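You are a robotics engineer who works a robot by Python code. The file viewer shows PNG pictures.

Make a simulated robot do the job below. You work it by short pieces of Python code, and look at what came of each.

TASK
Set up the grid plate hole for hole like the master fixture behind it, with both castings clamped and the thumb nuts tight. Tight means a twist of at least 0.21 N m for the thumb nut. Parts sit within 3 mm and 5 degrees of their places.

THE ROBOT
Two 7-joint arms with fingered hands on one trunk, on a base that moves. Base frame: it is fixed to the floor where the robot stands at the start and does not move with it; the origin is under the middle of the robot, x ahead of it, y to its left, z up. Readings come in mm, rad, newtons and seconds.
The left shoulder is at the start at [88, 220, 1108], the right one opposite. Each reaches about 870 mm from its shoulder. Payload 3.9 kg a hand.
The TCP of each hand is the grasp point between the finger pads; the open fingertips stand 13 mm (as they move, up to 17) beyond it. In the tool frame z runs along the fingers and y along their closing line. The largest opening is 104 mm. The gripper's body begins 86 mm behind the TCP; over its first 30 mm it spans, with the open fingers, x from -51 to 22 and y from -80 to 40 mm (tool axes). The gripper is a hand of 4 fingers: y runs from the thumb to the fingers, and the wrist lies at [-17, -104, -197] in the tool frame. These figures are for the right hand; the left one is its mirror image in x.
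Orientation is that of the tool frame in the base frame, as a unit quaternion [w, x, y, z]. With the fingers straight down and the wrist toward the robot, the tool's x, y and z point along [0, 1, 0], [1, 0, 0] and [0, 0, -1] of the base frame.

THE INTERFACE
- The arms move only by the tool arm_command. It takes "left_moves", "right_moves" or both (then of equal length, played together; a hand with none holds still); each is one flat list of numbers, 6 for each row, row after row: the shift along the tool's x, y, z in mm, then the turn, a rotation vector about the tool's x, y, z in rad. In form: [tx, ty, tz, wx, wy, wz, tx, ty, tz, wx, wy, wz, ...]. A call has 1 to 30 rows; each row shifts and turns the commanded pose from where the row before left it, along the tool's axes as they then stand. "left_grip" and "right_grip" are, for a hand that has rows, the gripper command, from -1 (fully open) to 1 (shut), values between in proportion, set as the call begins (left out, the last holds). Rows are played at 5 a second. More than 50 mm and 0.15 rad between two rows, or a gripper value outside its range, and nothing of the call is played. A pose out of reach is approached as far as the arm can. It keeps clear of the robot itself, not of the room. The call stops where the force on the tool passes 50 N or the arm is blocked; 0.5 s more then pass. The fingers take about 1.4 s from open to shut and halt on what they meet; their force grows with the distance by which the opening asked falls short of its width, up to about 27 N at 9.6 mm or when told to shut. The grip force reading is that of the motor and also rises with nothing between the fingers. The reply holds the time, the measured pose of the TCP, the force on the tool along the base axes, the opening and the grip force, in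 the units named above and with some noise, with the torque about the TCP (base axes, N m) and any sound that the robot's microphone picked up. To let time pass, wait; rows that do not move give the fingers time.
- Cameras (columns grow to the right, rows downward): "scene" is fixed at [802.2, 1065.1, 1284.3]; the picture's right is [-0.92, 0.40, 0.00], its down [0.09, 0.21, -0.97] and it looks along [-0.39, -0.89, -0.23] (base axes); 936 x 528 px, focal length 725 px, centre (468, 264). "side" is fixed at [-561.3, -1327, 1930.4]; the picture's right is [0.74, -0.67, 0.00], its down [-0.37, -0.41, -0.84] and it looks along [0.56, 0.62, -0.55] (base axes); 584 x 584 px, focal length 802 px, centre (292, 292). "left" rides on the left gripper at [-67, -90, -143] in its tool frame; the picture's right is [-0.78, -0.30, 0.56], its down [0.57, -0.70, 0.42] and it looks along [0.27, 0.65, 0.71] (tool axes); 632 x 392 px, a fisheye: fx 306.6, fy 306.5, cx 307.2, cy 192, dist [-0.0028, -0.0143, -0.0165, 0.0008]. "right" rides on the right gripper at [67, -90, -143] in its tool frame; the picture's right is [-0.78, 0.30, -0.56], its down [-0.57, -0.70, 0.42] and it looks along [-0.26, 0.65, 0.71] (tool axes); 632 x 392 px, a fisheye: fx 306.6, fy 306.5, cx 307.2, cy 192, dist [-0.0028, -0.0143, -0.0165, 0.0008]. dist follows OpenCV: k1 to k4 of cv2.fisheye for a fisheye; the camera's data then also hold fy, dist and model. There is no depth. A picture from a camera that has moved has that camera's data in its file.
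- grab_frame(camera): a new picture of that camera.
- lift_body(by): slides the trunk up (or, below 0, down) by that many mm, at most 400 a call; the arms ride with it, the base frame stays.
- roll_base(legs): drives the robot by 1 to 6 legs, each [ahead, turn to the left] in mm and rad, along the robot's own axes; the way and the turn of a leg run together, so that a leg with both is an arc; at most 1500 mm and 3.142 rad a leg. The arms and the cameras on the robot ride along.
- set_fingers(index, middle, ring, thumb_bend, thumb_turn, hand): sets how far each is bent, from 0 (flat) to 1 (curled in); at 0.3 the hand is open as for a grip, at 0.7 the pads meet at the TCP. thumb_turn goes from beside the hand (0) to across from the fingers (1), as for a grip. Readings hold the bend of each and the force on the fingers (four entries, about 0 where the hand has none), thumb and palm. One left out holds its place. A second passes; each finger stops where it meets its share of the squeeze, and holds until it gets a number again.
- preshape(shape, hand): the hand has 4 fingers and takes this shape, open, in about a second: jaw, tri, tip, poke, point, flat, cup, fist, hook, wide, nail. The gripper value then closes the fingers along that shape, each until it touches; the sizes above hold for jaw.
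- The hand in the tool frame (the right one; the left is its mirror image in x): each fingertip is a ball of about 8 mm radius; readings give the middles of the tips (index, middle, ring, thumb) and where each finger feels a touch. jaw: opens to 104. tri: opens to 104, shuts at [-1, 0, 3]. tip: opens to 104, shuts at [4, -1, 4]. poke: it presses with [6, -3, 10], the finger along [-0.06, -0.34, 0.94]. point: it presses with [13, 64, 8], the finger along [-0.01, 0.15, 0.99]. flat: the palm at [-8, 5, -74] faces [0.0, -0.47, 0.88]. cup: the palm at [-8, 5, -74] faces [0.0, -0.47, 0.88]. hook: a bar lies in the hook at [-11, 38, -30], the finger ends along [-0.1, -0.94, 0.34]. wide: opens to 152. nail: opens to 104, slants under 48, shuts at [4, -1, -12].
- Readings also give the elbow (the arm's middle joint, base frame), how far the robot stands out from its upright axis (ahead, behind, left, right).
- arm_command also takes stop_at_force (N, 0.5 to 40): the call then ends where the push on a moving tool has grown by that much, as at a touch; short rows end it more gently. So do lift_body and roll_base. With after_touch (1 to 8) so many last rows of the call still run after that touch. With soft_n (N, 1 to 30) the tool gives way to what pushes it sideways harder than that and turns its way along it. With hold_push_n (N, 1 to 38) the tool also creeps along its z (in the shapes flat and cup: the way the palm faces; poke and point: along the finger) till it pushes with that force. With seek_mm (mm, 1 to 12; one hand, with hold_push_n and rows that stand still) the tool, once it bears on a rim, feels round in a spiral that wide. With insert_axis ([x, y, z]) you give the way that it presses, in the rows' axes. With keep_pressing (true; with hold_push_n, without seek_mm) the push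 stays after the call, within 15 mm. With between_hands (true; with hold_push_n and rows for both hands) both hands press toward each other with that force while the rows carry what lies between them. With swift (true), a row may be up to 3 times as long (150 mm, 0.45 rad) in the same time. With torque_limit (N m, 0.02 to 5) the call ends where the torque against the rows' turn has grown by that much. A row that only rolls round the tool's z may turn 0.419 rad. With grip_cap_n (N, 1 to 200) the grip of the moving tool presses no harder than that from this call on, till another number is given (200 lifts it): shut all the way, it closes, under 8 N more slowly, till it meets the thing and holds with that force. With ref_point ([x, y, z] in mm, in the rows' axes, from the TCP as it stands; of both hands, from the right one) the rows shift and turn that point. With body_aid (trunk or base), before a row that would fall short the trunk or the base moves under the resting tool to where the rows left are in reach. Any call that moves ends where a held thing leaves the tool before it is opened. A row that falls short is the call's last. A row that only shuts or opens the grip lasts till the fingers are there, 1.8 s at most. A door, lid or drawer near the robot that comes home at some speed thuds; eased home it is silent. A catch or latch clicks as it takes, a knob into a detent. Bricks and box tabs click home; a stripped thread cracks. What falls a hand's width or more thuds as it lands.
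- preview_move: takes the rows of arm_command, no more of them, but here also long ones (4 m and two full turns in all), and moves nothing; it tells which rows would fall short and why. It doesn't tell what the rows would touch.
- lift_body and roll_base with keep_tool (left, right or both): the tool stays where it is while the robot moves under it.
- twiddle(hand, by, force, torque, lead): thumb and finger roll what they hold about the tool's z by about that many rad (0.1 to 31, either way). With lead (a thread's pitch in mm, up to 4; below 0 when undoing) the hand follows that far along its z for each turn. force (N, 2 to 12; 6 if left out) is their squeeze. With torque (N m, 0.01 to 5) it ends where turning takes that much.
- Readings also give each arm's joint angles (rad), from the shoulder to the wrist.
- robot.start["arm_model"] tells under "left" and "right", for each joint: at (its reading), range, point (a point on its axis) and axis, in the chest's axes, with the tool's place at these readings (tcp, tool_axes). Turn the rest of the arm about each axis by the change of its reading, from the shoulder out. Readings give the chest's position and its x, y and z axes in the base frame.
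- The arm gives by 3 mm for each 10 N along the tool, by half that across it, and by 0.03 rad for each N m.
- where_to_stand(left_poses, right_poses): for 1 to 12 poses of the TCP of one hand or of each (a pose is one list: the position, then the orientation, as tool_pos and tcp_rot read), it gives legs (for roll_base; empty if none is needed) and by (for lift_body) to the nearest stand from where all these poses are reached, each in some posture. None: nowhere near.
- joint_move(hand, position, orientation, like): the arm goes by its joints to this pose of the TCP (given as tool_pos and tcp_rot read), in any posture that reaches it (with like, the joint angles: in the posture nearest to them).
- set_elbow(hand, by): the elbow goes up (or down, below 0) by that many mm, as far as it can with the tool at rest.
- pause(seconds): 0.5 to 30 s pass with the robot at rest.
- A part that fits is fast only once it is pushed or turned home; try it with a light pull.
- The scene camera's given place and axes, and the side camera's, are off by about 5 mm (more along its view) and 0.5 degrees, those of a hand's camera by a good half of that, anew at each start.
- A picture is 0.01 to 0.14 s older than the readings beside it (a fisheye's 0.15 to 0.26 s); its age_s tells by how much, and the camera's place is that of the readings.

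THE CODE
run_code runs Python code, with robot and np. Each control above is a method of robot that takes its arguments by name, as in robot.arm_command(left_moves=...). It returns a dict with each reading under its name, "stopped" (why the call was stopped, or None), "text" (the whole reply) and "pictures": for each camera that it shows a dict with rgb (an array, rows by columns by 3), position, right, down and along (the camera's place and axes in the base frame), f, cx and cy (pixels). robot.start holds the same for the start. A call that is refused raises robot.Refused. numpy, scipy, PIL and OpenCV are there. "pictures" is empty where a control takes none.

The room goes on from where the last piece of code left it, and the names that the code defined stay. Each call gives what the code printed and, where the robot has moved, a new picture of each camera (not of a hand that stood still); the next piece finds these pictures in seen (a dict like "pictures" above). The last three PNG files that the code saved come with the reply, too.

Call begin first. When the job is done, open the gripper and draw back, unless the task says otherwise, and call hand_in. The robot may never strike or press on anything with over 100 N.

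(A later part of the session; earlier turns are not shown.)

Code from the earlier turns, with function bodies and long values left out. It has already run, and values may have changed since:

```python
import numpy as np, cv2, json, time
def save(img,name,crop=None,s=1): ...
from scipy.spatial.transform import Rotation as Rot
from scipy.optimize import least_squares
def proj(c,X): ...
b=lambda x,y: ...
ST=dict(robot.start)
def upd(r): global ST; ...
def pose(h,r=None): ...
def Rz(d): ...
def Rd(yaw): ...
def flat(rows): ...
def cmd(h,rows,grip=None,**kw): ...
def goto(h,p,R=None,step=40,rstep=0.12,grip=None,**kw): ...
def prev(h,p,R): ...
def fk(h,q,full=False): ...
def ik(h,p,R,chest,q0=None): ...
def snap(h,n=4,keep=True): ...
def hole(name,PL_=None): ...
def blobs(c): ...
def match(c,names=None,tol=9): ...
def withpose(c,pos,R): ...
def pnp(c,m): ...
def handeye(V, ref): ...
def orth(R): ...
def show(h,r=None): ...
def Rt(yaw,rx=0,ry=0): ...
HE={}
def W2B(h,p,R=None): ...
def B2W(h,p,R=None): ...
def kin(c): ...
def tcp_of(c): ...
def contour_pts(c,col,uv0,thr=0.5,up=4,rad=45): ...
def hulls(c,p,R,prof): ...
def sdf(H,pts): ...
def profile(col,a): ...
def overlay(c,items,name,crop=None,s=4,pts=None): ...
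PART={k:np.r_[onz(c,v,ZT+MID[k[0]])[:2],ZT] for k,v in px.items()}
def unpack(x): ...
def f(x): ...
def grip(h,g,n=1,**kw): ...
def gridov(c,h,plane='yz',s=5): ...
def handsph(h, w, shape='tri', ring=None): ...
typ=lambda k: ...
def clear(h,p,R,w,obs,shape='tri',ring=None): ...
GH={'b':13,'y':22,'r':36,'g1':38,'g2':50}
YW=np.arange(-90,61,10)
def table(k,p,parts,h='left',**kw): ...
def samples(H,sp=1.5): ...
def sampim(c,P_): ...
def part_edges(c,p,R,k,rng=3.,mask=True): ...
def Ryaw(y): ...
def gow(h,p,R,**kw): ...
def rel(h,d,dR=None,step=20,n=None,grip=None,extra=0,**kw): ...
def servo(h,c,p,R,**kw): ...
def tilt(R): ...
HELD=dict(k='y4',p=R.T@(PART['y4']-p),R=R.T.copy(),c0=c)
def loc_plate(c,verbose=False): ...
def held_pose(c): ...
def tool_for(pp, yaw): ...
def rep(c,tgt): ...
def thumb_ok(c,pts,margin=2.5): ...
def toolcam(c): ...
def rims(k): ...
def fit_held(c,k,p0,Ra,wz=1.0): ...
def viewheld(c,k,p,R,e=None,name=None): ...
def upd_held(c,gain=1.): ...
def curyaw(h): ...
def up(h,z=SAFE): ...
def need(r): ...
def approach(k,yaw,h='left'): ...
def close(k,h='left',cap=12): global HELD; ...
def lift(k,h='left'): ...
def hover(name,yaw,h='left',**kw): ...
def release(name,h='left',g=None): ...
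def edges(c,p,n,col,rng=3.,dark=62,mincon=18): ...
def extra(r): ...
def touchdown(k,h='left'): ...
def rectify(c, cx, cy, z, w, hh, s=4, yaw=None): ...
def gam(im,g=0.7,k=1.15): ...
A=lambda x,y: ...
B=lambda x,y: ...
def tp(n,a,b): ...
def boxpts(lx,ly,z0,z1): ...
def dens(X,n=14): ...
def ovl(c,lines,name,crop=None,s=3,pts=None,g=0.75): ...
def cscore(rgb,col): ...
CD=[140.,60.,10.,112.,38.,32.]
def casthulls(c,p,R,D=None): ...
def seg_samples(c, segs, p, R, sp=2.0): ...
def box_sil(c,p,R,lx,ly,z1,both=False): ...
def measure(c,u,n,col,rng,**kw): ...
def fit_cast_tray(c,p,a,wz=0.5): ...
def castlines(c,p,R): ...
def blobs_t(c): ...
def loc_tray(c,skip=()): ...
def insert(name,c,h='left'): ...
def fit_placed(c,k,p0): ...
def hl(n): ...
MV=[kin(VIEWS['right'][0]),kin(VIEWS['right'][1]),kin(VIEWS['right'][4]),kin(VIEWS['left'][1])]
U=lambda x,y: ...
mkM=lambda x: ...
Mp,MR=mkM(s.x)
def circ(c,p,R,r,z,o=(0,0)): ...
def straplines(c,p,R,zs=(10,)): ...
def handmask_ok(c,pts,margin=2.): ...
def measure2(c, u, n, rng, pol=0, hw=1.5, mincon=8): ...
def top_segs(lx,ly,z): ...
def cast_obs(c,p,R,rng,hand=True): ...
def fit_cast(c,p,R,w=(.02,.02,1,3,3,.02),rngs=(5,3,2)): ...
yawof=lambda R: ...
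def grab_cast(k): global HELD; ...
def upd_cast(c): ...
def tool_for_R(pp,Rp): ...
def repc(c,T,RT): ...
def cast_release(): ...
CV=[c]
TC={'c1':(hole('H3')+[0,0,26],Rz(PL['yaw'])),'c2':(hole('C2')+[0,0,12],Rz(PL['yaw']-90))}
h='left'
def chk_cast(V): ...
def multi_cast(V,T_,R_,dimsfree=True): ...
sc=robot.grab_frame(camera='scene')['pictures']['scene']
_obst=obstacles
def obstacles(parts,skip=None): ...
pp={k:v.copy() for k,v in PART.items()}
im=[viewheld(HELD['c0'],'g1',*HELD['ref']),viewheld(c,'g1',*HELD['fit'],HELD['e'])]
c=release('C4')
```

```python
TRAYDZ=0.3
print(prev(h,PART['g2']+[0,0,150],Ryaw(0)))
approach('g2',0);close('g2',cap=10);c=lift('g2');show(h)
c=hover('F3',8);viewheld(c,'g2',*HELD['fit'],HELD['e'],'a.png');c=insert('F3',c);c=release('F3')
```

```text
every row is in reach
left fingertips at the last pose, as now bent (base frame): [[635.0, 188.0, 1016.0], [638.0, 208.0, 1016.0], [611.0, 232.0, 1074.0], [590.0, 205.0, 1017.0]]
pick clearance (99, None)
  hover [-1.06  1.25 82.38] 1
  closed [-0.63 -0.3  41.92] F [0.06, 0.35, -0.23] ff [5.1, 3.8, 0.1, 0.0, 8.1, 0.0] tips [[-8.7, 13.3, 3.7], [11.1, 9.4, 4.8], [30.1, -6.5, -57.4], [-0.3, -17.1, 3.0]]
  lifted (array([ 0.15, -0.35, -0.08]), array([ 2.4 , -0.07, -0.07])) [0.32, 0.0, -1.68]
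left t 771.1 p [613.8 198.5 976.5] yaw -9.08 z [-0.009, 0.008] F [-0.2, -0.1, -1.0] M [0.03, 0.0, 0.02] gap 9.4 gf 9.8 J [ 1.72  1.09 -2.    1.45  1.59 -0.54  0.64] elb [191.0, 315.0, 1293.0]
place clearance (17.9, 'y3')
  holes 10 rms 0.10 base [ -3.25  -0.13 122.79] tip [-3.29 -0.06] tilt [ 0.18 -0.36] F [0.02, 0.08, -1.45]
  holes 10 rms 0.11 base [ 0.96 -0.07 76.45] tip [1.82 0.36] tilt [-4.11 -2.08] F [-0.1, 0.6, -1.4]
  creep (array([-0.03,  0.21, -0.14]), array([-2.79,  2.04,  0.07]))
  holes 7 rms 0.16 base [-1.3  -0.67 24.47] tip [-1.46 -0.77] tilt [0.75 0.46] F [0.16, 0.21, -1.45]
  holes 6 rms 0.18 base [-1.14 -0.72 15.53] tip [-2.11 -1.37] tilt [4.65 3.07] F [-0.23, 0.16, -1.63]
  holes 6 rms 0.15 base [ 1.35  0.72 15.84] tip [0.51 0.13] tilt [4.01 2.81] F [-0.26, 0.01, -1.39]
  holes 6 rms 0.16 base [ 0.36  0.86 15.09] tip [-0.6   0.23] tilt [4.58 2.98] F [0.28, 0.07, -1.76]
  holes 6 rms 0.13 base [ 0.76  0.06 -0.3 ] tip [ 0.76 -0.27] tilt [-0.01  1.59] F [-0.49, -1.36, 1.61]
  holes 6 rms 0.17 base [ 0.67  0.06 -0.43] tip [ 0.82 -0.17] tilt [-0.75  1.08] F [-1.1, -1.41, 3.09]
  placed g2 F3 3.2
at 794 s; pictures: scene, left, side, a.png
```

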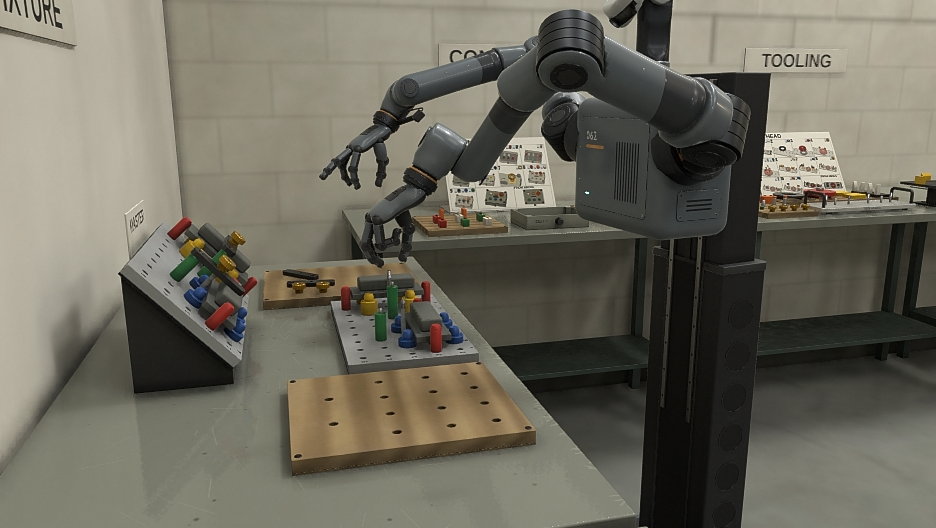

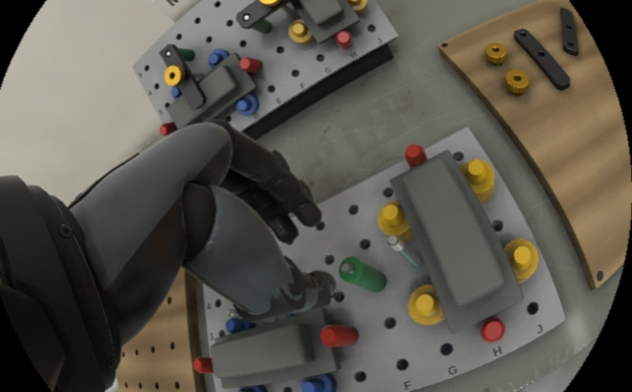

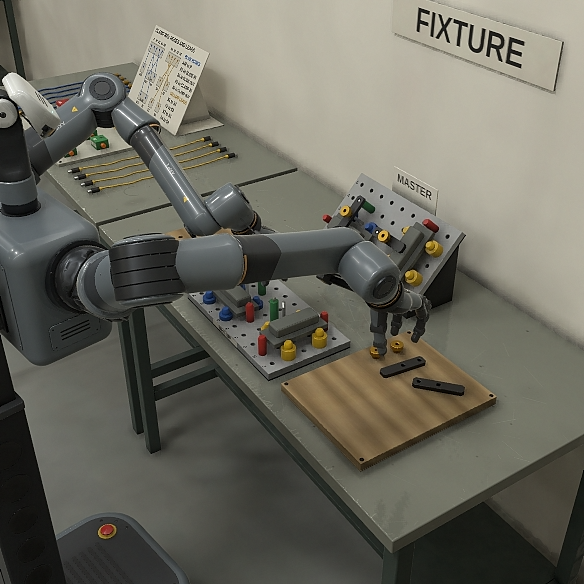

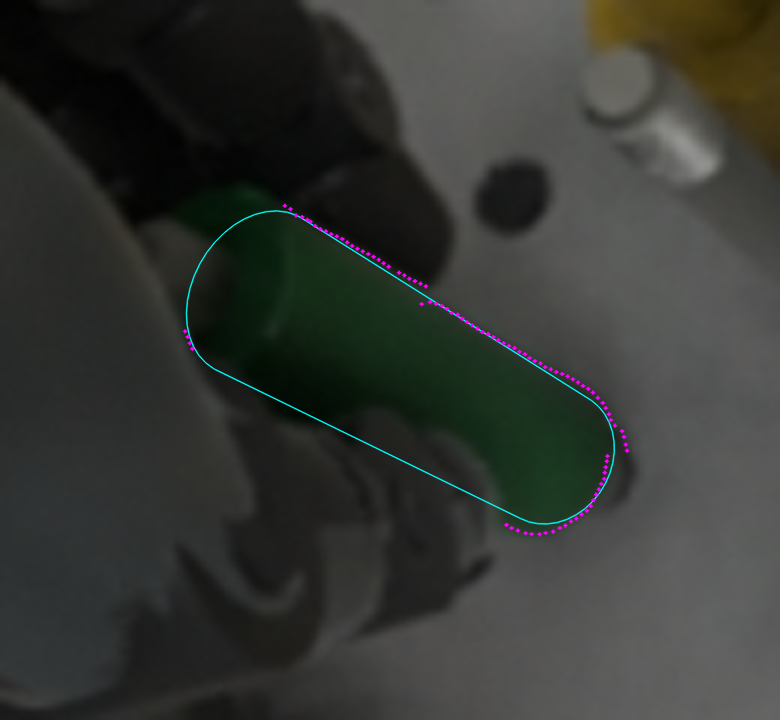

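```python
up('left');need(gow('left',[400,260,1060],Ryaw(-20)));h='right'
upd(robot.preshape(shape='tri',hand=h));grip(h,0.15)
SV=[]
for p_,y in(((500,-640,975),0),((500,-600,950),31),((500,-520,960),10),((470,-560,960),70)):
    print(prev(h,p_,Rd(y)).split('\n')[0]);need(gow(h,p_,Rd(y),step=25));SV.append(kin(snap(h)));show(h)
im=[gam(c['rgb'])[60:392,40:420] for c in SV];save(np.vstack([np.hstack(im[:2]),np.hstack(im[2:])]),'a.png',s=2)
```

```text
every row is in reach
right t 802.8 p [ 503.2 -638.5  976.8] yaw 0.32 z [-0.0, 0.006] F [-0.4, 0.2, -0.5] M [0.01, -0.01, -0.04] gap 43.0 gf 0.1 J [ 0.76  1.54 -0.85  1.36  1.66 -0.8   0.  ] elb [61.0, -571.0, 1213.0]
every row is in reach
right t 804.7 p [ 501.1 -602.1  951.7] yaw 31.59 z [0.003, 0.001] F [0.0, 0.3, -0.2] M [-0.01, 0.0, 0.01] gap 43.0 gf 0.1 J [ 0.76  1.38 -0.72  1.16  1.93 -1.04 -0.76] elb [86.0, -558.0, 1183.0]
every row is in reach
right t 806.5 p [ 500.7 -520.4  962.9] yaw 10.39 z [-0.002, -0.006] F [-0.1, 0.3, -0.2] M [0.0, -0.01, 0.0] gap 43.0 gf 0.1 J [ 0.72  1.56 -0.87  1.68  1.49 -0.74  0.19] elb [53.0, -570.0, 1215.0]
every row is in reach
right t 809.1 p [ 472.9 -560.9  962. ] yaw 70.42 z [0.001, 0.008] F [-0.4, -0.1, -0.1] M [0.02, -0.02, -0.01] gap 43.0 gf 0.1 J [ 0.9   1.25 -0.7   0.95  2.04 -1.51 -1.38] elb [125.0, -537.0, 1180.0]
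at 809 s; pictures: scene, right, left, side, a.png
```

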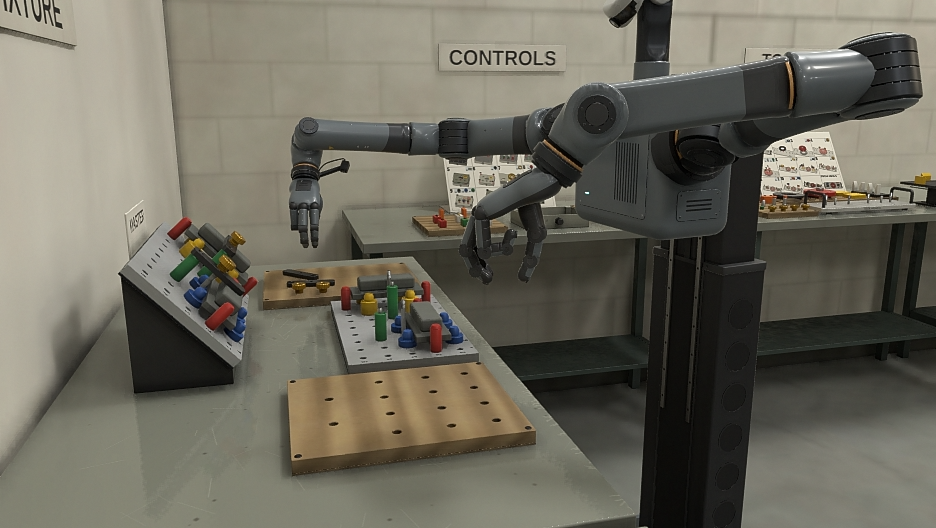

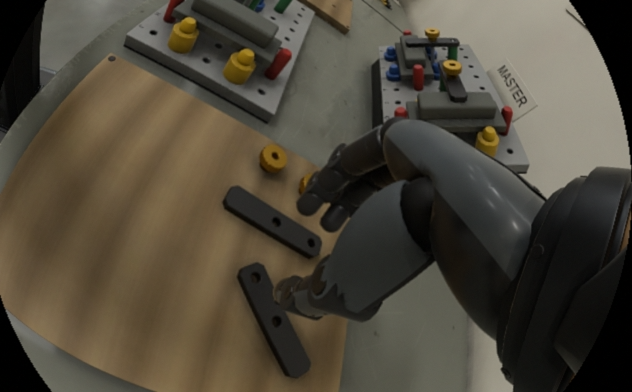

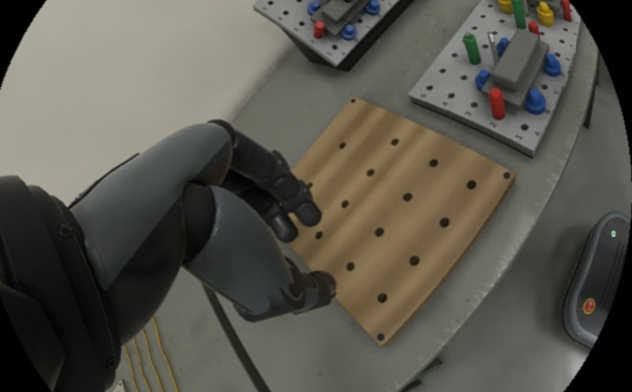

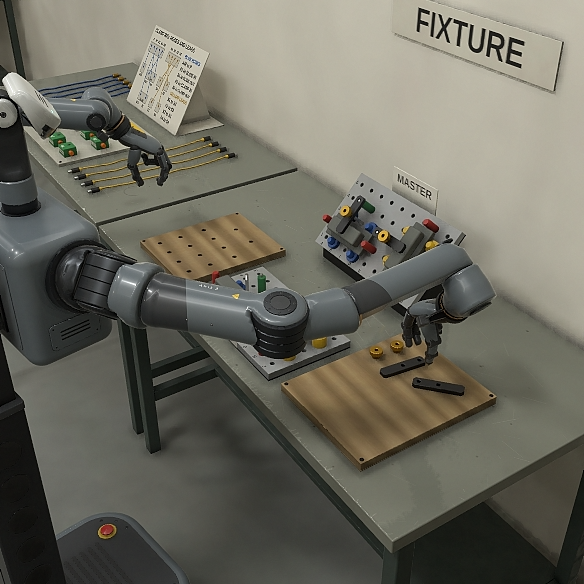

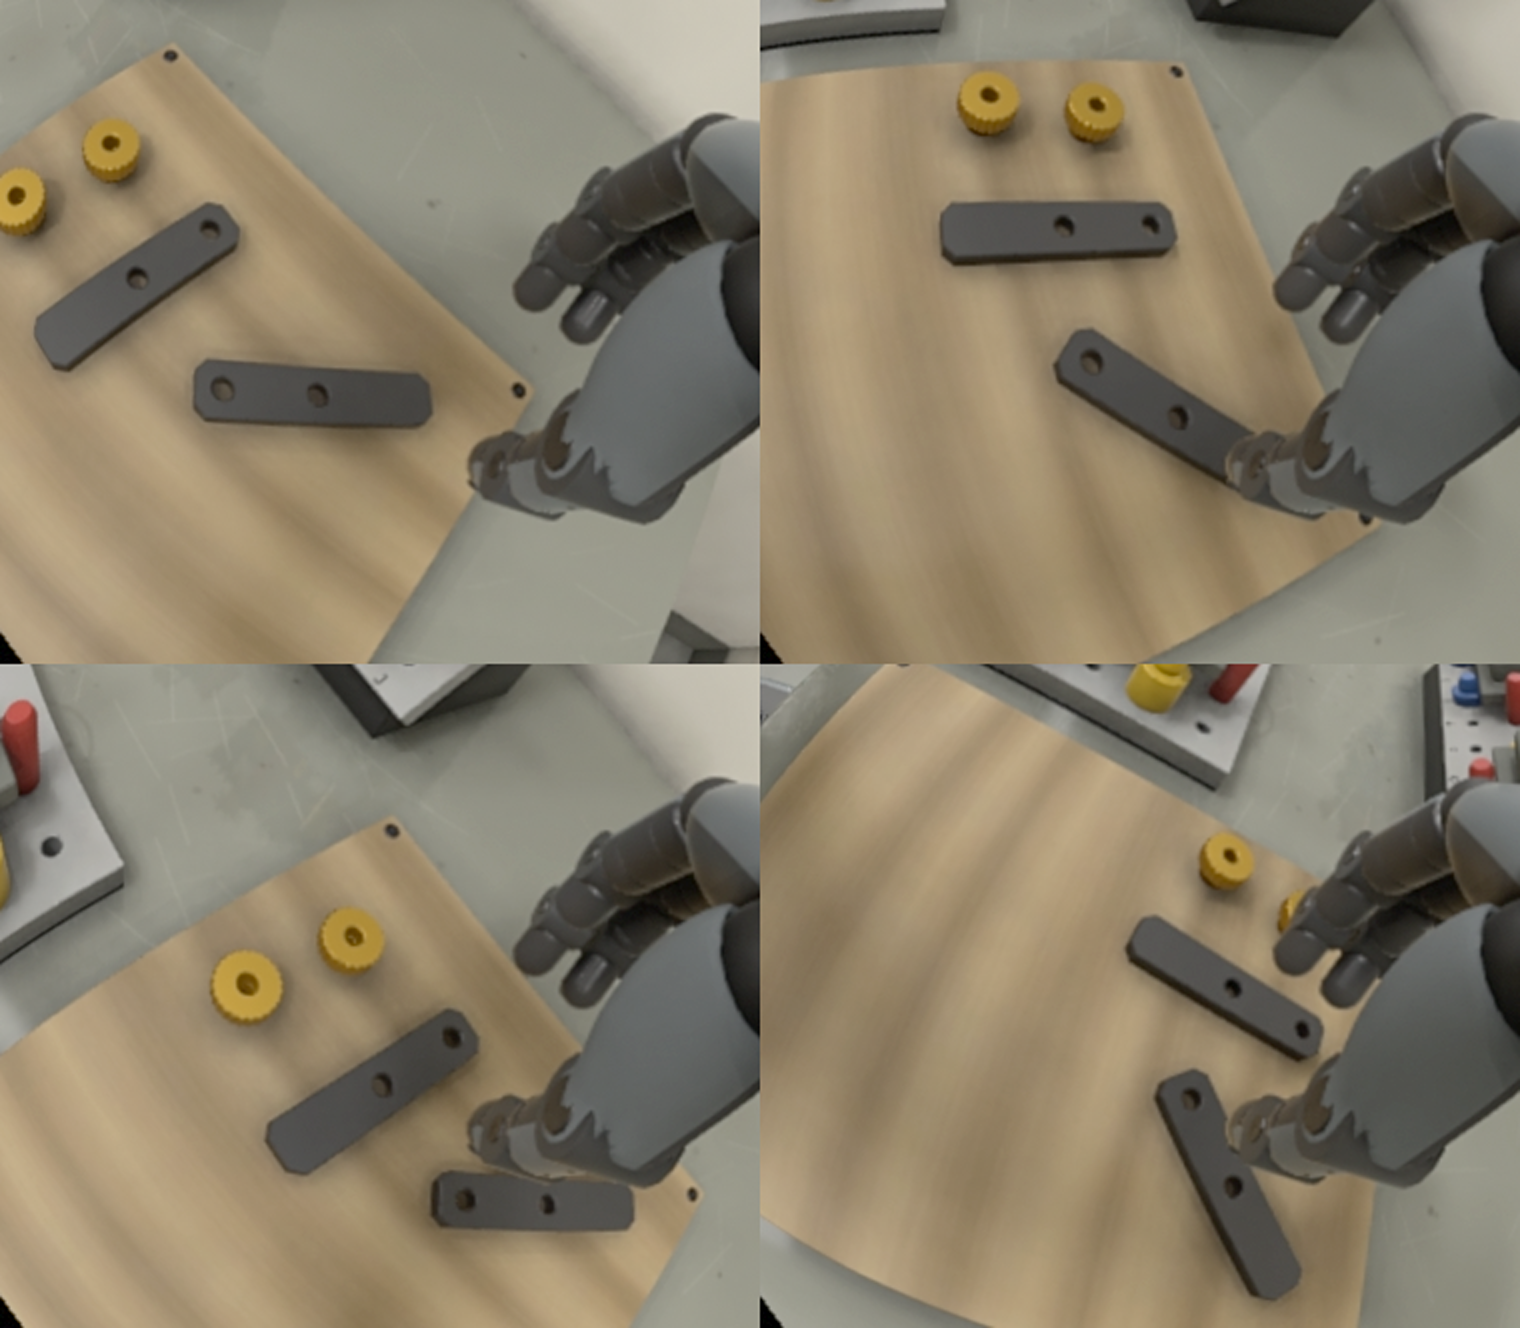

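```python
SD=np.array([-52.,54.,12.,10.,5.,5.])  # heel end, toe end, half width, thickness, chamfer, hole radius
def strap_pts(D,c,p,R):
    # returns descriptors: (kind, index, t, ztop?) -> function of D
    e=R.T@(c['position']-p);L_=[]
    for k,(o,ref) in enumerate((((0,1),(0,D[2])),((0,-1),(0,-D[2])),((-1,0),(D[0],0)),((1,0),(D[1],0)))):
        vis=(e[:2]-ref)@np.array(o)>0
        for t in np.linspace(0.03,0.97,50 if k<2 else 8):L_.append((k,t,0. if vis else 1.))
    for k in(4,5):
        for t in np.linspace(0,1,24,endpoint=False):L_.append((k,t,1.))
    return np.array(L_)
def strap_X(D,L_):
    k,t,z=L_.T;X=np.zeros((len(k),3));O=np.zeros_like(X);X[:,2]=z*D[3]
    for kk,sg in((0,1),(1,-1)):m=k==kk;X[m,0]=D[0]+D[4]+t[m]*(D[1]-D[0]-2*D[4]);X[m,1]=sg*D[2];O[m,1]=sg
    for kk,sg in((2,-1),(3,1)):m=k==kk;X[m,0]=D[kk-2];X[m,1]=(2*t[m]-1)*(D[2]-D[4]);O[m,0]=sg
    for kk,x0 in((4,0),(5,-40)):
        m=k==kk;a=2*np.pi*t[m];X[m,0]=x0+D[5]*np.cos(a);X[m,1]=D[5]*np.sin(a);O[m,0]=-np.cos(a);O[m,1]=-np.sin(a)
    return X,O
def strap_obs(c,p,R,D,rng,mask=True,holes=True,pol_out=-1):
    L_=strap_pts(D,c,p,R);X,O=strap_X(D,L_);Tn=np.cross(O,[0,0,1.]);u=proj(c,X@R.T+p);t=proj(c,(X+.1*Tn)@R.T+p)-u;t/=np.linalg.norm(t,axis=1)[:,None]
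    n=np.stack([t[:,1],-t[:,0]],1);n*=np.sign(((proj(c,(X+.3*O)@R.T+p)-u)*n).sum(1))[:,None]
    ok=(mask(c,u) if callable(mask) else handmask_ok(c,u,4)) if mask else np.ones(len(u),bool);e=R.T@(c['position']-p);out=[]
    wall=((e-X)*O).sum(1)>0
    for m,pol,mc in(((L_[:,0]<4)&ok,pol_out,14),((L_[:,0]>=4)&ok&wall&holes,1,6)):
        if m.sum():i,E=measure2(c,u[m],n[m],rng if pol!=1 else min(rng,2),pol,mincon=mc);out.append((L_[m][i],n[m][i],E))
    return [np.vstack([o[j] for o in out]) for j in range(3)]
def straplines(c,p,R,D=None):
    D=SD if D is None else D;a,b,w,t,ch,r=D
    O=np.array([[a,-w+ch],[a+ch,-w],[b-ch,-w],[b,-w+ch],[b,w-ch],[b-ch,w],[a+ch,w],[a,w-ch],[a,-w+ch]])
    return [proj(c,np.vstack([np.linspace(np.r_[u,z],np.r_[v,z],8) for u,v in zip(O[:-1],O[1:])])@R.T+p) for z in(0,t)]+[circ(c,p,R,r,t),circ(c,p,R,r,t,(-40,0))]
def fit_strap(c,p,R,w=(.02,.02,1,5,5,.02),rngs=(6,3,2,1.5),**kw):
    x=np.zeros(6);mk=lambda x:(p+R@x[:3],R@Rot.from_rotvec(np.radians(x[3:])).as_matrix())
    for rng in rngs:
        L_,n,E=strap_obs(c,*mk(x),SD,rng,holes=rng<=3,**kw);X=strap_X(SD,L_)[0]
        def f(x):
            p_,R_=mk(x);return np.r_[((proj(c,X@R_.T+p_)-E)*n).sum(1)*0.3,x*w]
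        s=least_squares(f,x,loss='cauchy',f_scale=.15);x=s.x
    return (*mk(x),x,E)
STRAP={'s1':[np.array([492,-503,867.5]),180-15.9],'s2':[np.array([496.7,-593,867.5]),121.4-180]}
items=[(i,k) for i in range(4) for k in STRAP]
P0=[fit_strap(SV[i],STRAP[k][0],Rz(STRAP[k][1]),w=(.02,.02,3,9,9,.02))[:2] for i,k in items]
x=np.r_[SD,np.zeros(4*len(items))]
for it in range(3):
    mk=lambda x,j:(P0[j][0]+x[6+4*j:9+4*j],P0[j][1]@Rz(x[9+4*j]))
    O=[strap_obs(SV[i],*mk(x,j),x[:6],2) for j,(i,k) in enumerate(items)]
    def f(x):
        o=[]
        for j,(i,k) in enumerate(items):
            p_,R_=mk(x,j);o.append(((proj(SV[i],strap_X(x[:6],O[j][0])[0]@R_.T+p_)-O[j][2])*O[j][1]).sum(1))
        return np.concatenate(o+[x[8::4]*1.0,[x[4]-5]])
    s=least_squares(f,x,loss='cauchy',f_scale=.4);x=s.x
print(x[:6],np.median(np.abs(s.fun)))
for j,(i,k) in enumerate(items):p_,R_=mk(x,j);print(i,k,p_,round(yawof(R_),2))
SDn=x[:6].copy();ims=[]
for j in(1,3):
    c=SV[items[j][0]];u=proj(c,mk(x,j)[0])[0];ims.append(ovl(c,straplines(c,*mk(x,j),SDn),None,(u[0]-75,u[1]-55,u[0]+75,u[1]+55),5,O[j][2])[:540,:740])
save(np.hstack(ims),'a.png')
```

```text
[-52.14  52.39  12.18   7.81   5.     4.52] 0.07789803799429627
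0 s1 [ 490.61 -504.35  868.43] 163.72
0 s2 [ 495.76 -594.47  868.17] -58.36
1 s1 [ 491.5  -505.04  867.1 ] 163.63
1 s2 [ 496.34 -595.37  867.44] -58.44
2 s1 [ 491.49 -504.99  868.42] 163.91
2 s2 [ 497.18 -595.15  867.61] -58.16
3 s1 [ 492.28 -503.86  867.25] 163.66
3 s2 [ 497.27 -594.29  867.85] -58.28
at 809 s; pictures: a.png
```

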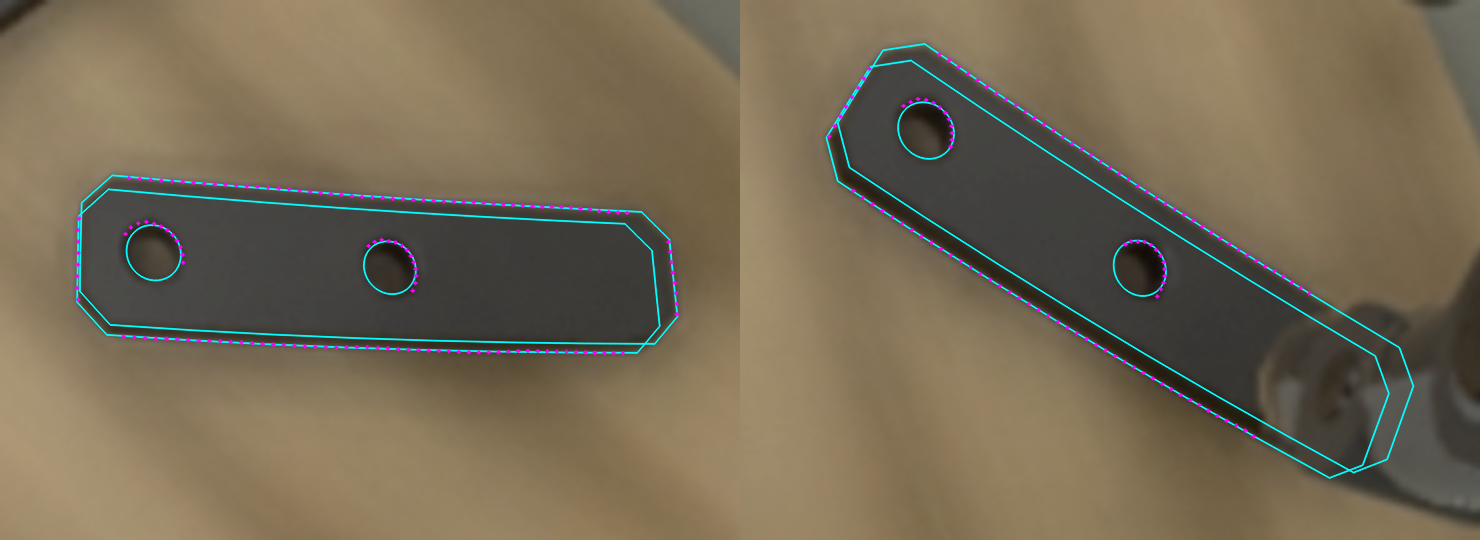

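```python
SD=np.array([-52.1,52.3,12.15,7.9,5.,4.6])
STRAP={'s1':[np.array([491.5,-504.6,867.6]),163.7],'s2':[np.array([496.6,-594.9,867.6]),-58.3]}
need(gow(h,(497,-595,950),Rd(35),step=20))
upd(robot.preshape(shape='nail',hand=h))
ims=[]
for g in(0.1,0.3,0.42,0.54,0.7):
    r=grip(h,g,grip_cap_n=200);c=snap(h,2,keep=False);print(g,ST['right_finger_gap'],ST['right_fingertips'],ST['right_bend'])
    ims.append(ovl(toolcam(c),[],None,(220,150,400,340),3,proj(toolcam(c),c['tips'][[0,3]])))
save(np.hstack([ims[1],ims[3],ims[4]]),'a.png')
```

```text
0.1 46.8 [[9.5, 29.8, -12.0], [-11.4, -4.0, -46.1], [-29.9, -6.6, -53.6], [1.4, -32.1, -13.3]] [0.61, 0.93, 0.95, 0.4, 1.0]
0.3 35.9 [[8.3, 25.1, -10.2], [-11.4, -4.0, -46.1], [-29.9, -6.6, -53.6], [0.8, -27.1, -12.9]] [0.68, 0.93, 0.95, 0.47, 1.0]
0.42 30.9 [[8.7, 21.8, -11.7], [-11.4, -4.0, -46.1], [-29.9, -6.6, -53.6], [0.4, -24.5, -12.7]] [0.71, 0.93, 0.95, 0.5, 1.0]
0.54 24.8 [[9.1, 19.3, -11.8], [-11.2, -3.6, -46.0], [-29.9, -6.6, -53.6], [-0.6, -21.8, -12.6]] [0.71, 0.93, 0.95, 0.5, 1.0]
0.7 14.8 [[9.1, 15.4, -11.5], [-11.2, -3.6, -46.0], [-29.9, -6.6, -53.6], [0.3, -17.2, -13.6]] [0.73, 0.93, 0.95, 0.5, 1.0]
at 821 s; pictures: scene, right, side, a.png
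```

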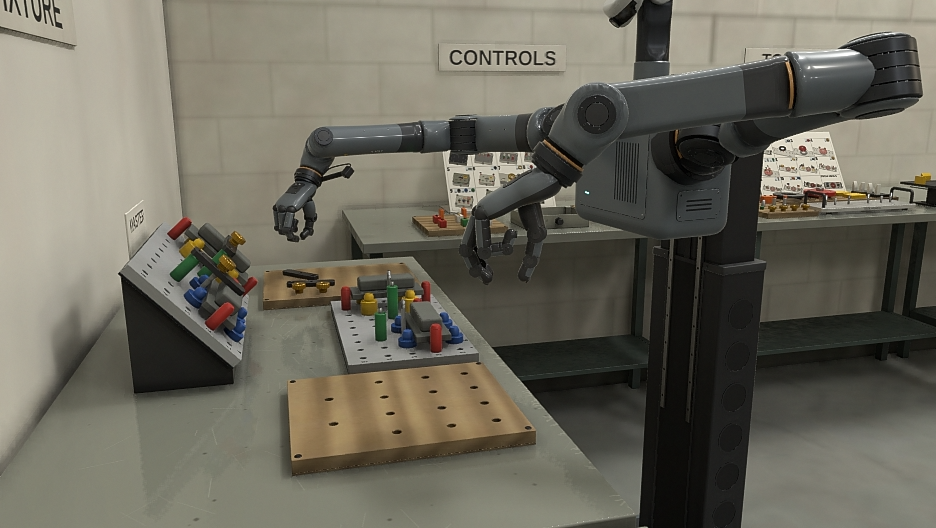

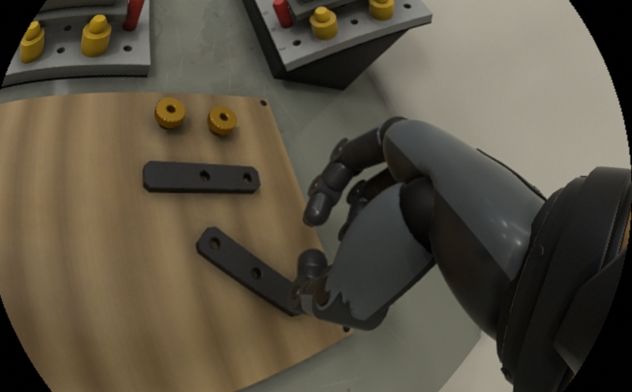

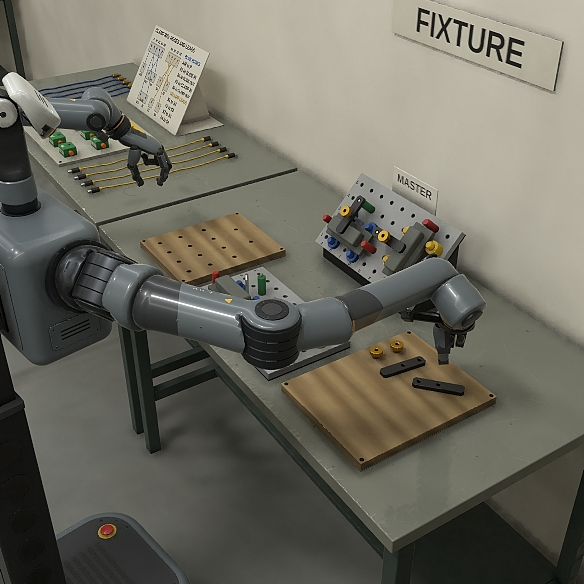

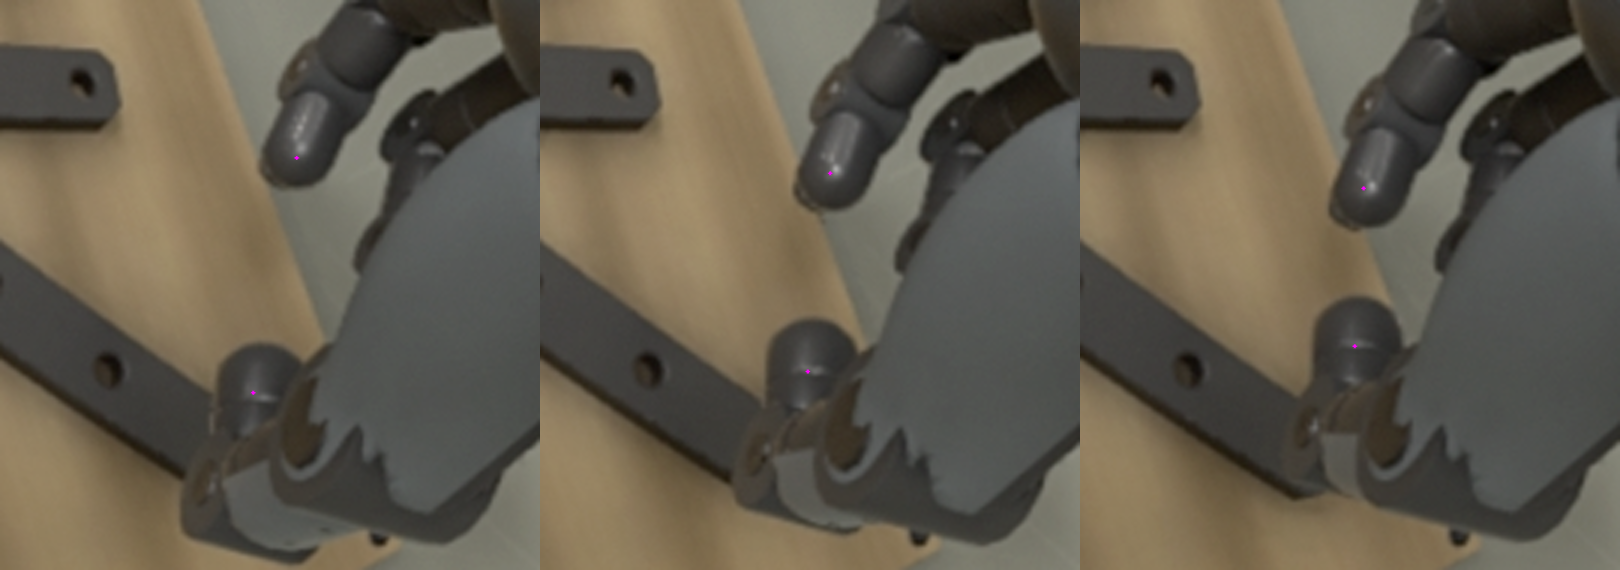

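```python
def handmask_ok(c,pts,margin=2.):
    h=c['h'];tp=c['tips'];w=(tp[0,1]-tp[3,1])/2;sh=ST[h+'_shape']
    if tp[0,2]<-6 and tp[3,2]<-6:
        i,t=tp[0],tp[3]
        ch=[[(11,28,-83,10),(11,i[1]+29,-42,9.5),(10,i[1]+20,-18,8.5),(*i,8)],[(0,-27,-88,19),(0,t[1]-24,-55,14),(0,t[1]-21,-21,10),(*t,8.3)],[(-11,28,-83,10),(-11,29,-31,9.5),(-11,0,-30,9),(-11,-3,-45,8.5)],[(-31,28,-83,10),(-31,27,-33,9.5),(-31,-4,-33,9)]]
        S_=np.vstack([np.linspace(a,b,9) for c_ in ch for a,b in zip(c_[:-1],c_[1:])])
    else: S_=handsph(h,w,sh if sh in('tip','tri','jaw') else 'jaw')
    cc=withpose(c,HE[h][0],HE[h][1]);uv=proj(cc,S_[:,:3]);r=306*S_[:,3]/np.linalg.norm(S_[:,:3]-HE[h][0],axis=1)
    return (np.linalg.norm(pts[:,None]-uv[None],axis=2)-r).min(1)>margin
grip(h,0.3)
def over_strap(k,yaw_off,sx,zs=(35,12)):
    p,a=STRAP[k];R=Rz(a)
    need(gow(h,p-Rd(a+yaw_off)@[sx,-1,0]+[0,0,60],Rd(a+yaw_off),step=20))
    for z in zs:
        c=kin(snap(h));p,R,x,E=fit_strap(c,p,R);a=yawof(R);Rg=Rd(a+yaw_off);tp_,tR=tcp_of(c);print(p,round(a,2),'in tool',tR.T@(p-tp_),len(E))
        need(servo(h,c,p-Rg@[sx,-1,0]+[0,0,z],Rg,step=6,stop_at_force=3))
    c=kin(snap(h));p,R,x,E=fit_strap(c,p,R);tp_,tR=tcp_of(c);print(p,round(yawof(R),2),'in tool',tR.T@(p-tp_),len(E));return c,p,R,E
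c,p,R,E=over_strap('s2',90-6,6.5,(30,8));show(h)
ovl(c,straplines(c,p,R),'a.png',(200,150,420,340),5,E);
```

```text
[ 497.8  -595.    867.66] -58.27 in tool [ 8.06  0.68 60.37] 114
[ 496.18 -594.7   869.05] -58.43 in tool [ 6.   -1.66 28.94] 110
[ 496.2  -595.35  869.01] -58.46 in tool [ 6.24 -0.66  7.94] 97
right t 827.0 p [ 501.3 -601.4  879.4] yaw 25.83 z [-0.004, 0.0] F [-0.3, 0.0, -0.9] M [0.0, -0.03, 0.0] gap 36.9 gf 0.0 J [ 0.7   1.32 -0.79  1.14  1.9  -0.87 -0.69] elb [88.0, -553.0, 1162.0]
at 827 s; pictures: scene, right, side, a.png
```

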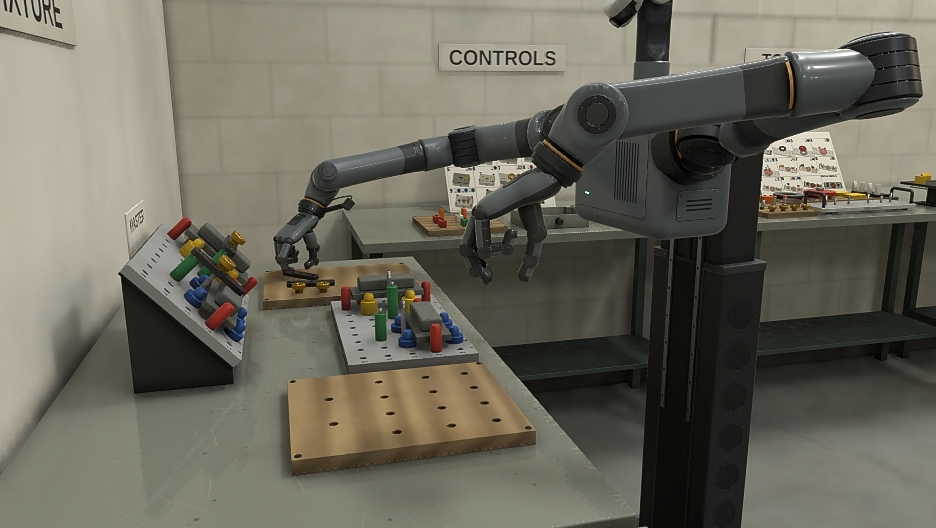

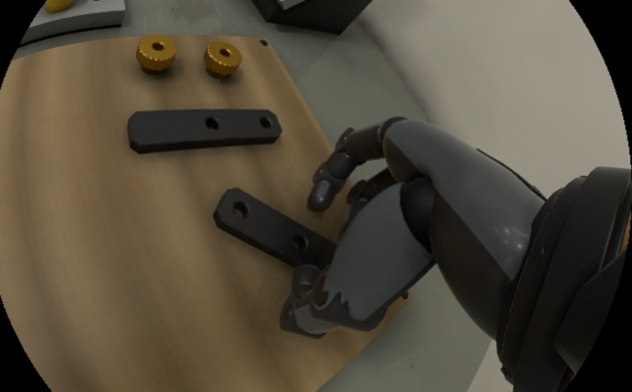

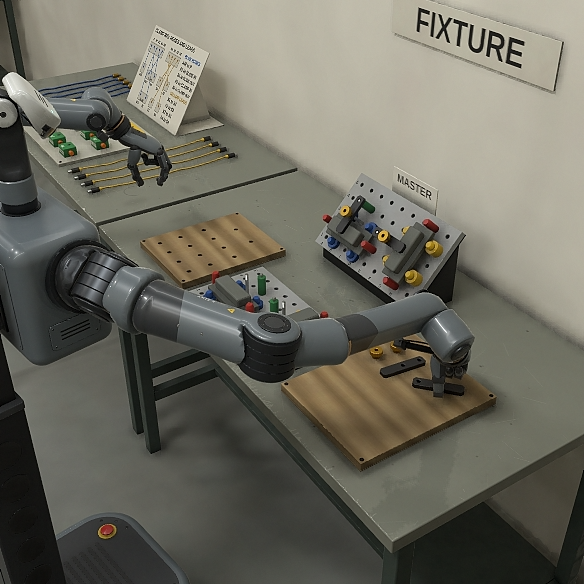

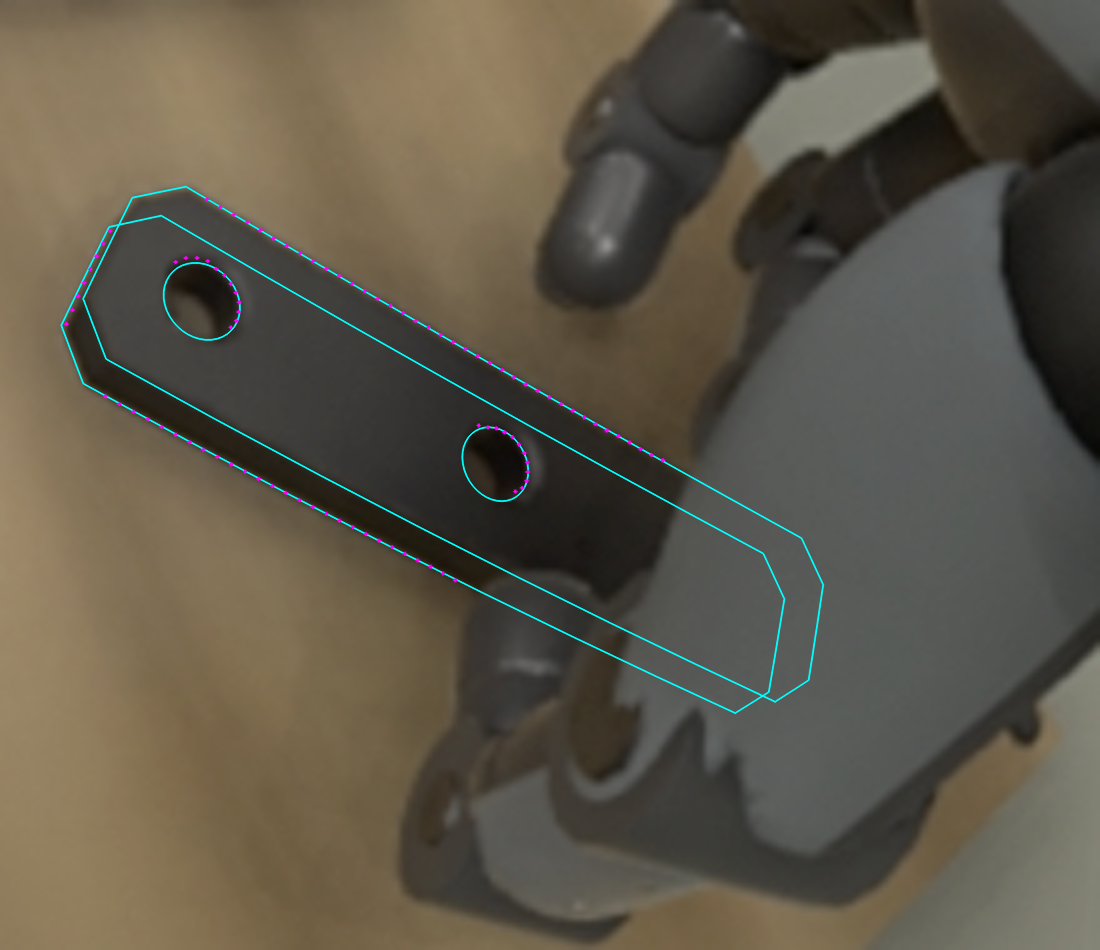

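```python
r=rel(h,[0,0,-6],step=2,stop_at_force=2)
r=cmd(h,[[0]*6]*8,hold_push_n=3);show(h);print(r['right_fingertips'],r['right_finger forces'])
c=kin(snap(h,2));p,R,x,E=fit_strap(c,p,R);tp_,tR=tcp_of(c);print('in tool',tR.T@(p-tp_))
r=cmd(h,[[0]*6]*8,1,hold_push_n=3,grip_cap_n=5);show(h);print(r['right_fingertips'],r['right_finger forces'],r.get('right_touch'))
c=kin(snap(h));p,R,x,E=fit_strap(c,p,R,w=(.02,.02,.5,.3,.3,.02));tp_,tR=tcp_of(c);print('in tool',tR.T@(p-tp_),x,ST['right_finger forces'],ST['right_mean force'])
ovl(c,straplines(c,p,R),'a.png',(200,150,420,340),5,E);
```

```text
right t 830.1 p [ 501.2 -601.2  866.6] yaw 25.83 z [-0.002, 0.001] F [1.1, -0.2, 2.6] M [0.07, -0.01, 0.03] gap 36.9 gf 0.0 J [ 0.69  1.29 -0.79  1.11  1.9  -0.85 -0.72] elb [93.0, -552.0, 1150.0]
[[8.8, 25.3, -11.6], [-11.2, -3.6, -46.0], [-29.9, -6.6, -53.6], [0.3, -26.8, -12.7]] [2.8, 0.0, 0.0, 0.0, 0.1, 0.1]
in tool [ 5.92 -1.55 -5.38]
right t 832.8 p [ 502.  -601.5  865.5] yaw 25.73 z [-0.002, 0.001] F [-0.3, 0.3, 3.7] M [0.06, -0.04, 0.01] gap 20.7 gf 4.9 J [ 0.69  1.29 -0.79  1.11  1.9  -0.85 -0.72] elb [93.0, -552.0, 1150.0]
[[8.5, 15.9, -11.7], [-10.5, -4.0, -54.9], [-30.1, -6.3, -62.2], [1.0, -19.5, -14.2]] [6.8, 0.0, 0.0, 0.1, 6.4, 0.0] [[8.0, 12.6, -10.5], None, None, [2.2, -13.0, -11.9]]
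in tool [ 5.79 -1.08 -6.16] [ 0.84  0.75 -0.63  0.08 -0.17  0.78] [6.8, 0.0, 0.0, 0.0, 6.5, 0.0] [-0.19, -0.28, 3.06]
at 833 s; pictures: scene, right, side, a.png
```

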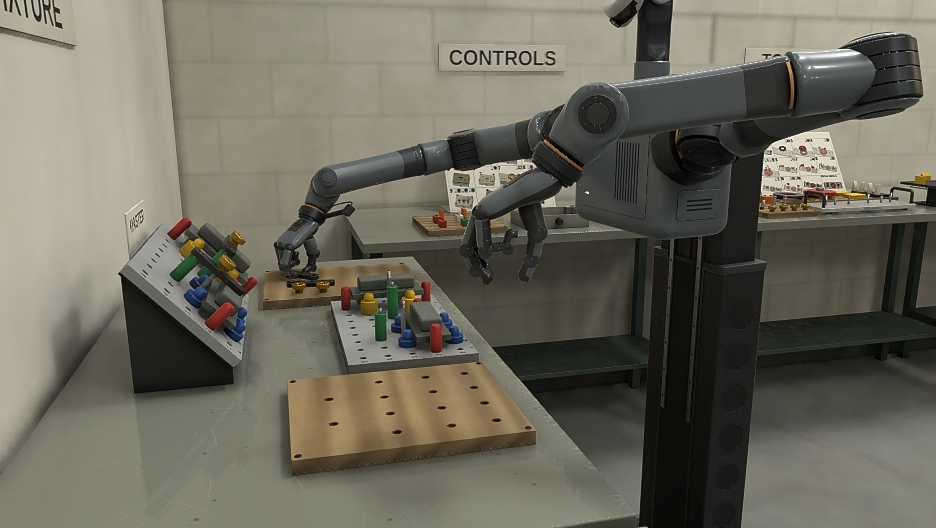

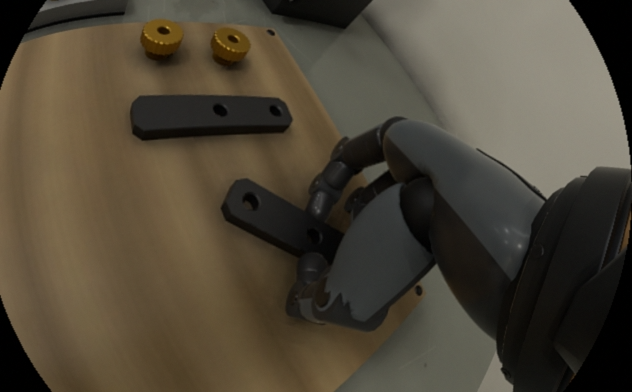

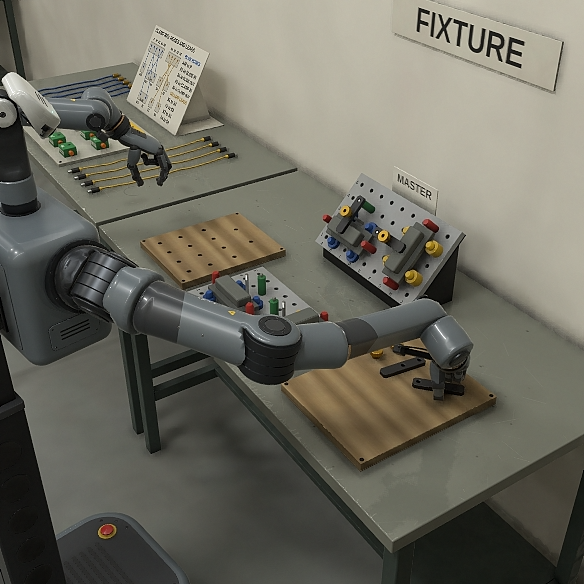

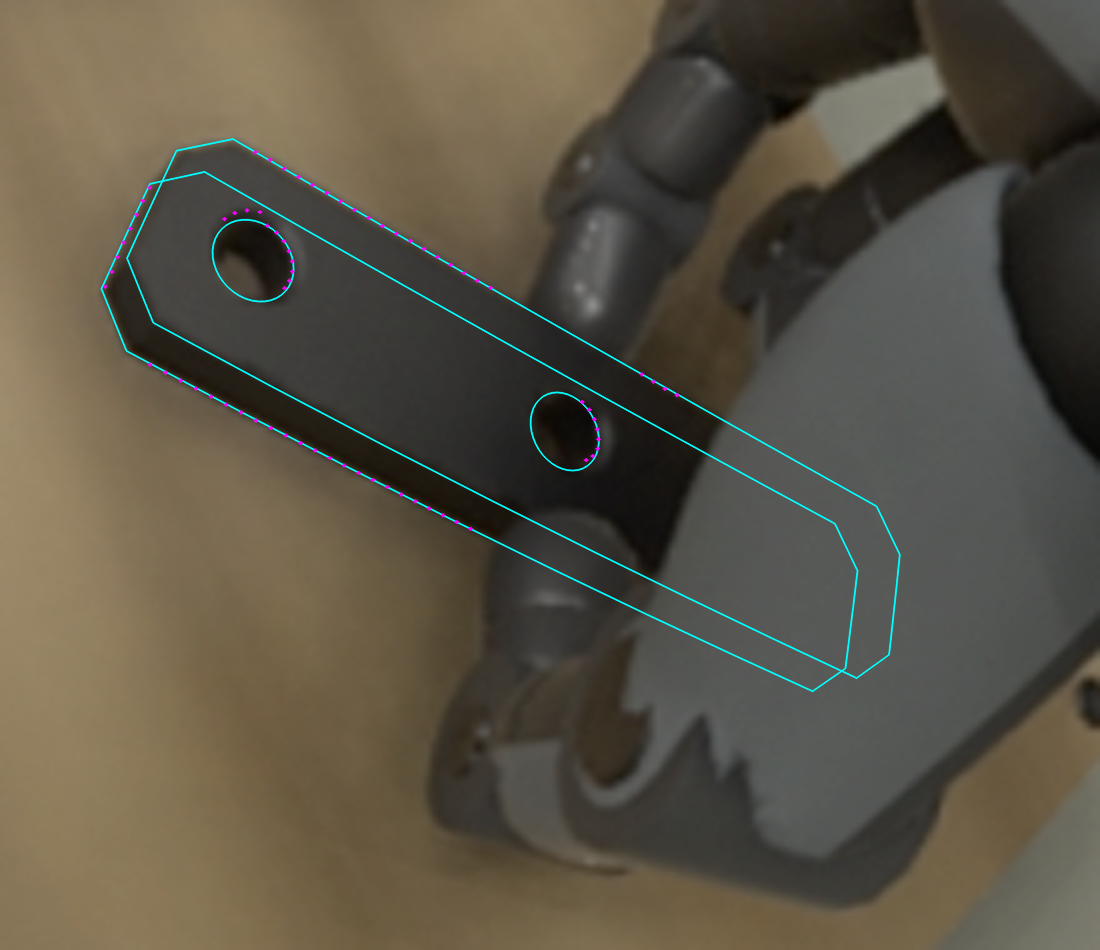

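```python
HELD=dict(k='s2',p=tR.T@(p-tp_),R=tR.T@R,c0=c);HELD['p0'],HELD['R0']=HELD['p'].copy(),HELD['R'].copy()
def upd_strap(c,w=(.05,.05,.7,.4,.1,.05),rngs=(5,3,2,1.5),**kw):
    cc=toolcam(c);p,R,x,E=fit_strap(cc,HELD['p'],HELD['R'],w=w,rngs=rngs,**kw);HELD['p'],HELD['R'],HELD['e']=p,R,E
    return p,np.degrees(Rot.from_matrix(HELD['R0'].T@R).as_rotvec()),len(E)
def viewstrap(c,name=None): cc=toolcam(c);return ovl(cc,straplines(cc,HELD['p'],HELD['R']),name,(200,160,380,300),5,HELD['e'])
need(rel(h,[0,0,16],n=2));c=snap(h);print(upd_strap(c),ST['right_mean force'],ST['right_finger forces'],ST['right_fingertips'])
upd(robot.pause(seconds=3));c=snap(h);print(upd_strap(c),ST['right_mean force'],ST['right_finger forces'])
viewstrap(c,'a.png');
```

```text
(array([ 5.35, -1.11, -5.31]), array([ 0.04, -1.85,  1.29]), 69) [-0.04, -0.13, -1.97] [4.2, 0.1, 0.0, 0.0, 4.0, 0.0] [[8.5, 15.9, -11.7], [-10.5, -4.0, -54.9], [-30.1, -6.3, -62.2], [0.1, -19.4, -13.0]]
(array([ 5.65, -1.97, -5.21]), array([ 1.54, -0.88,  0.56]), 71) [-0.02, -0.02, -1.48] [4.4, 0.0, 0.0, 0.0, 4.4, 0.0]
at 838 s; pictures: scene, right, side, a.png
```

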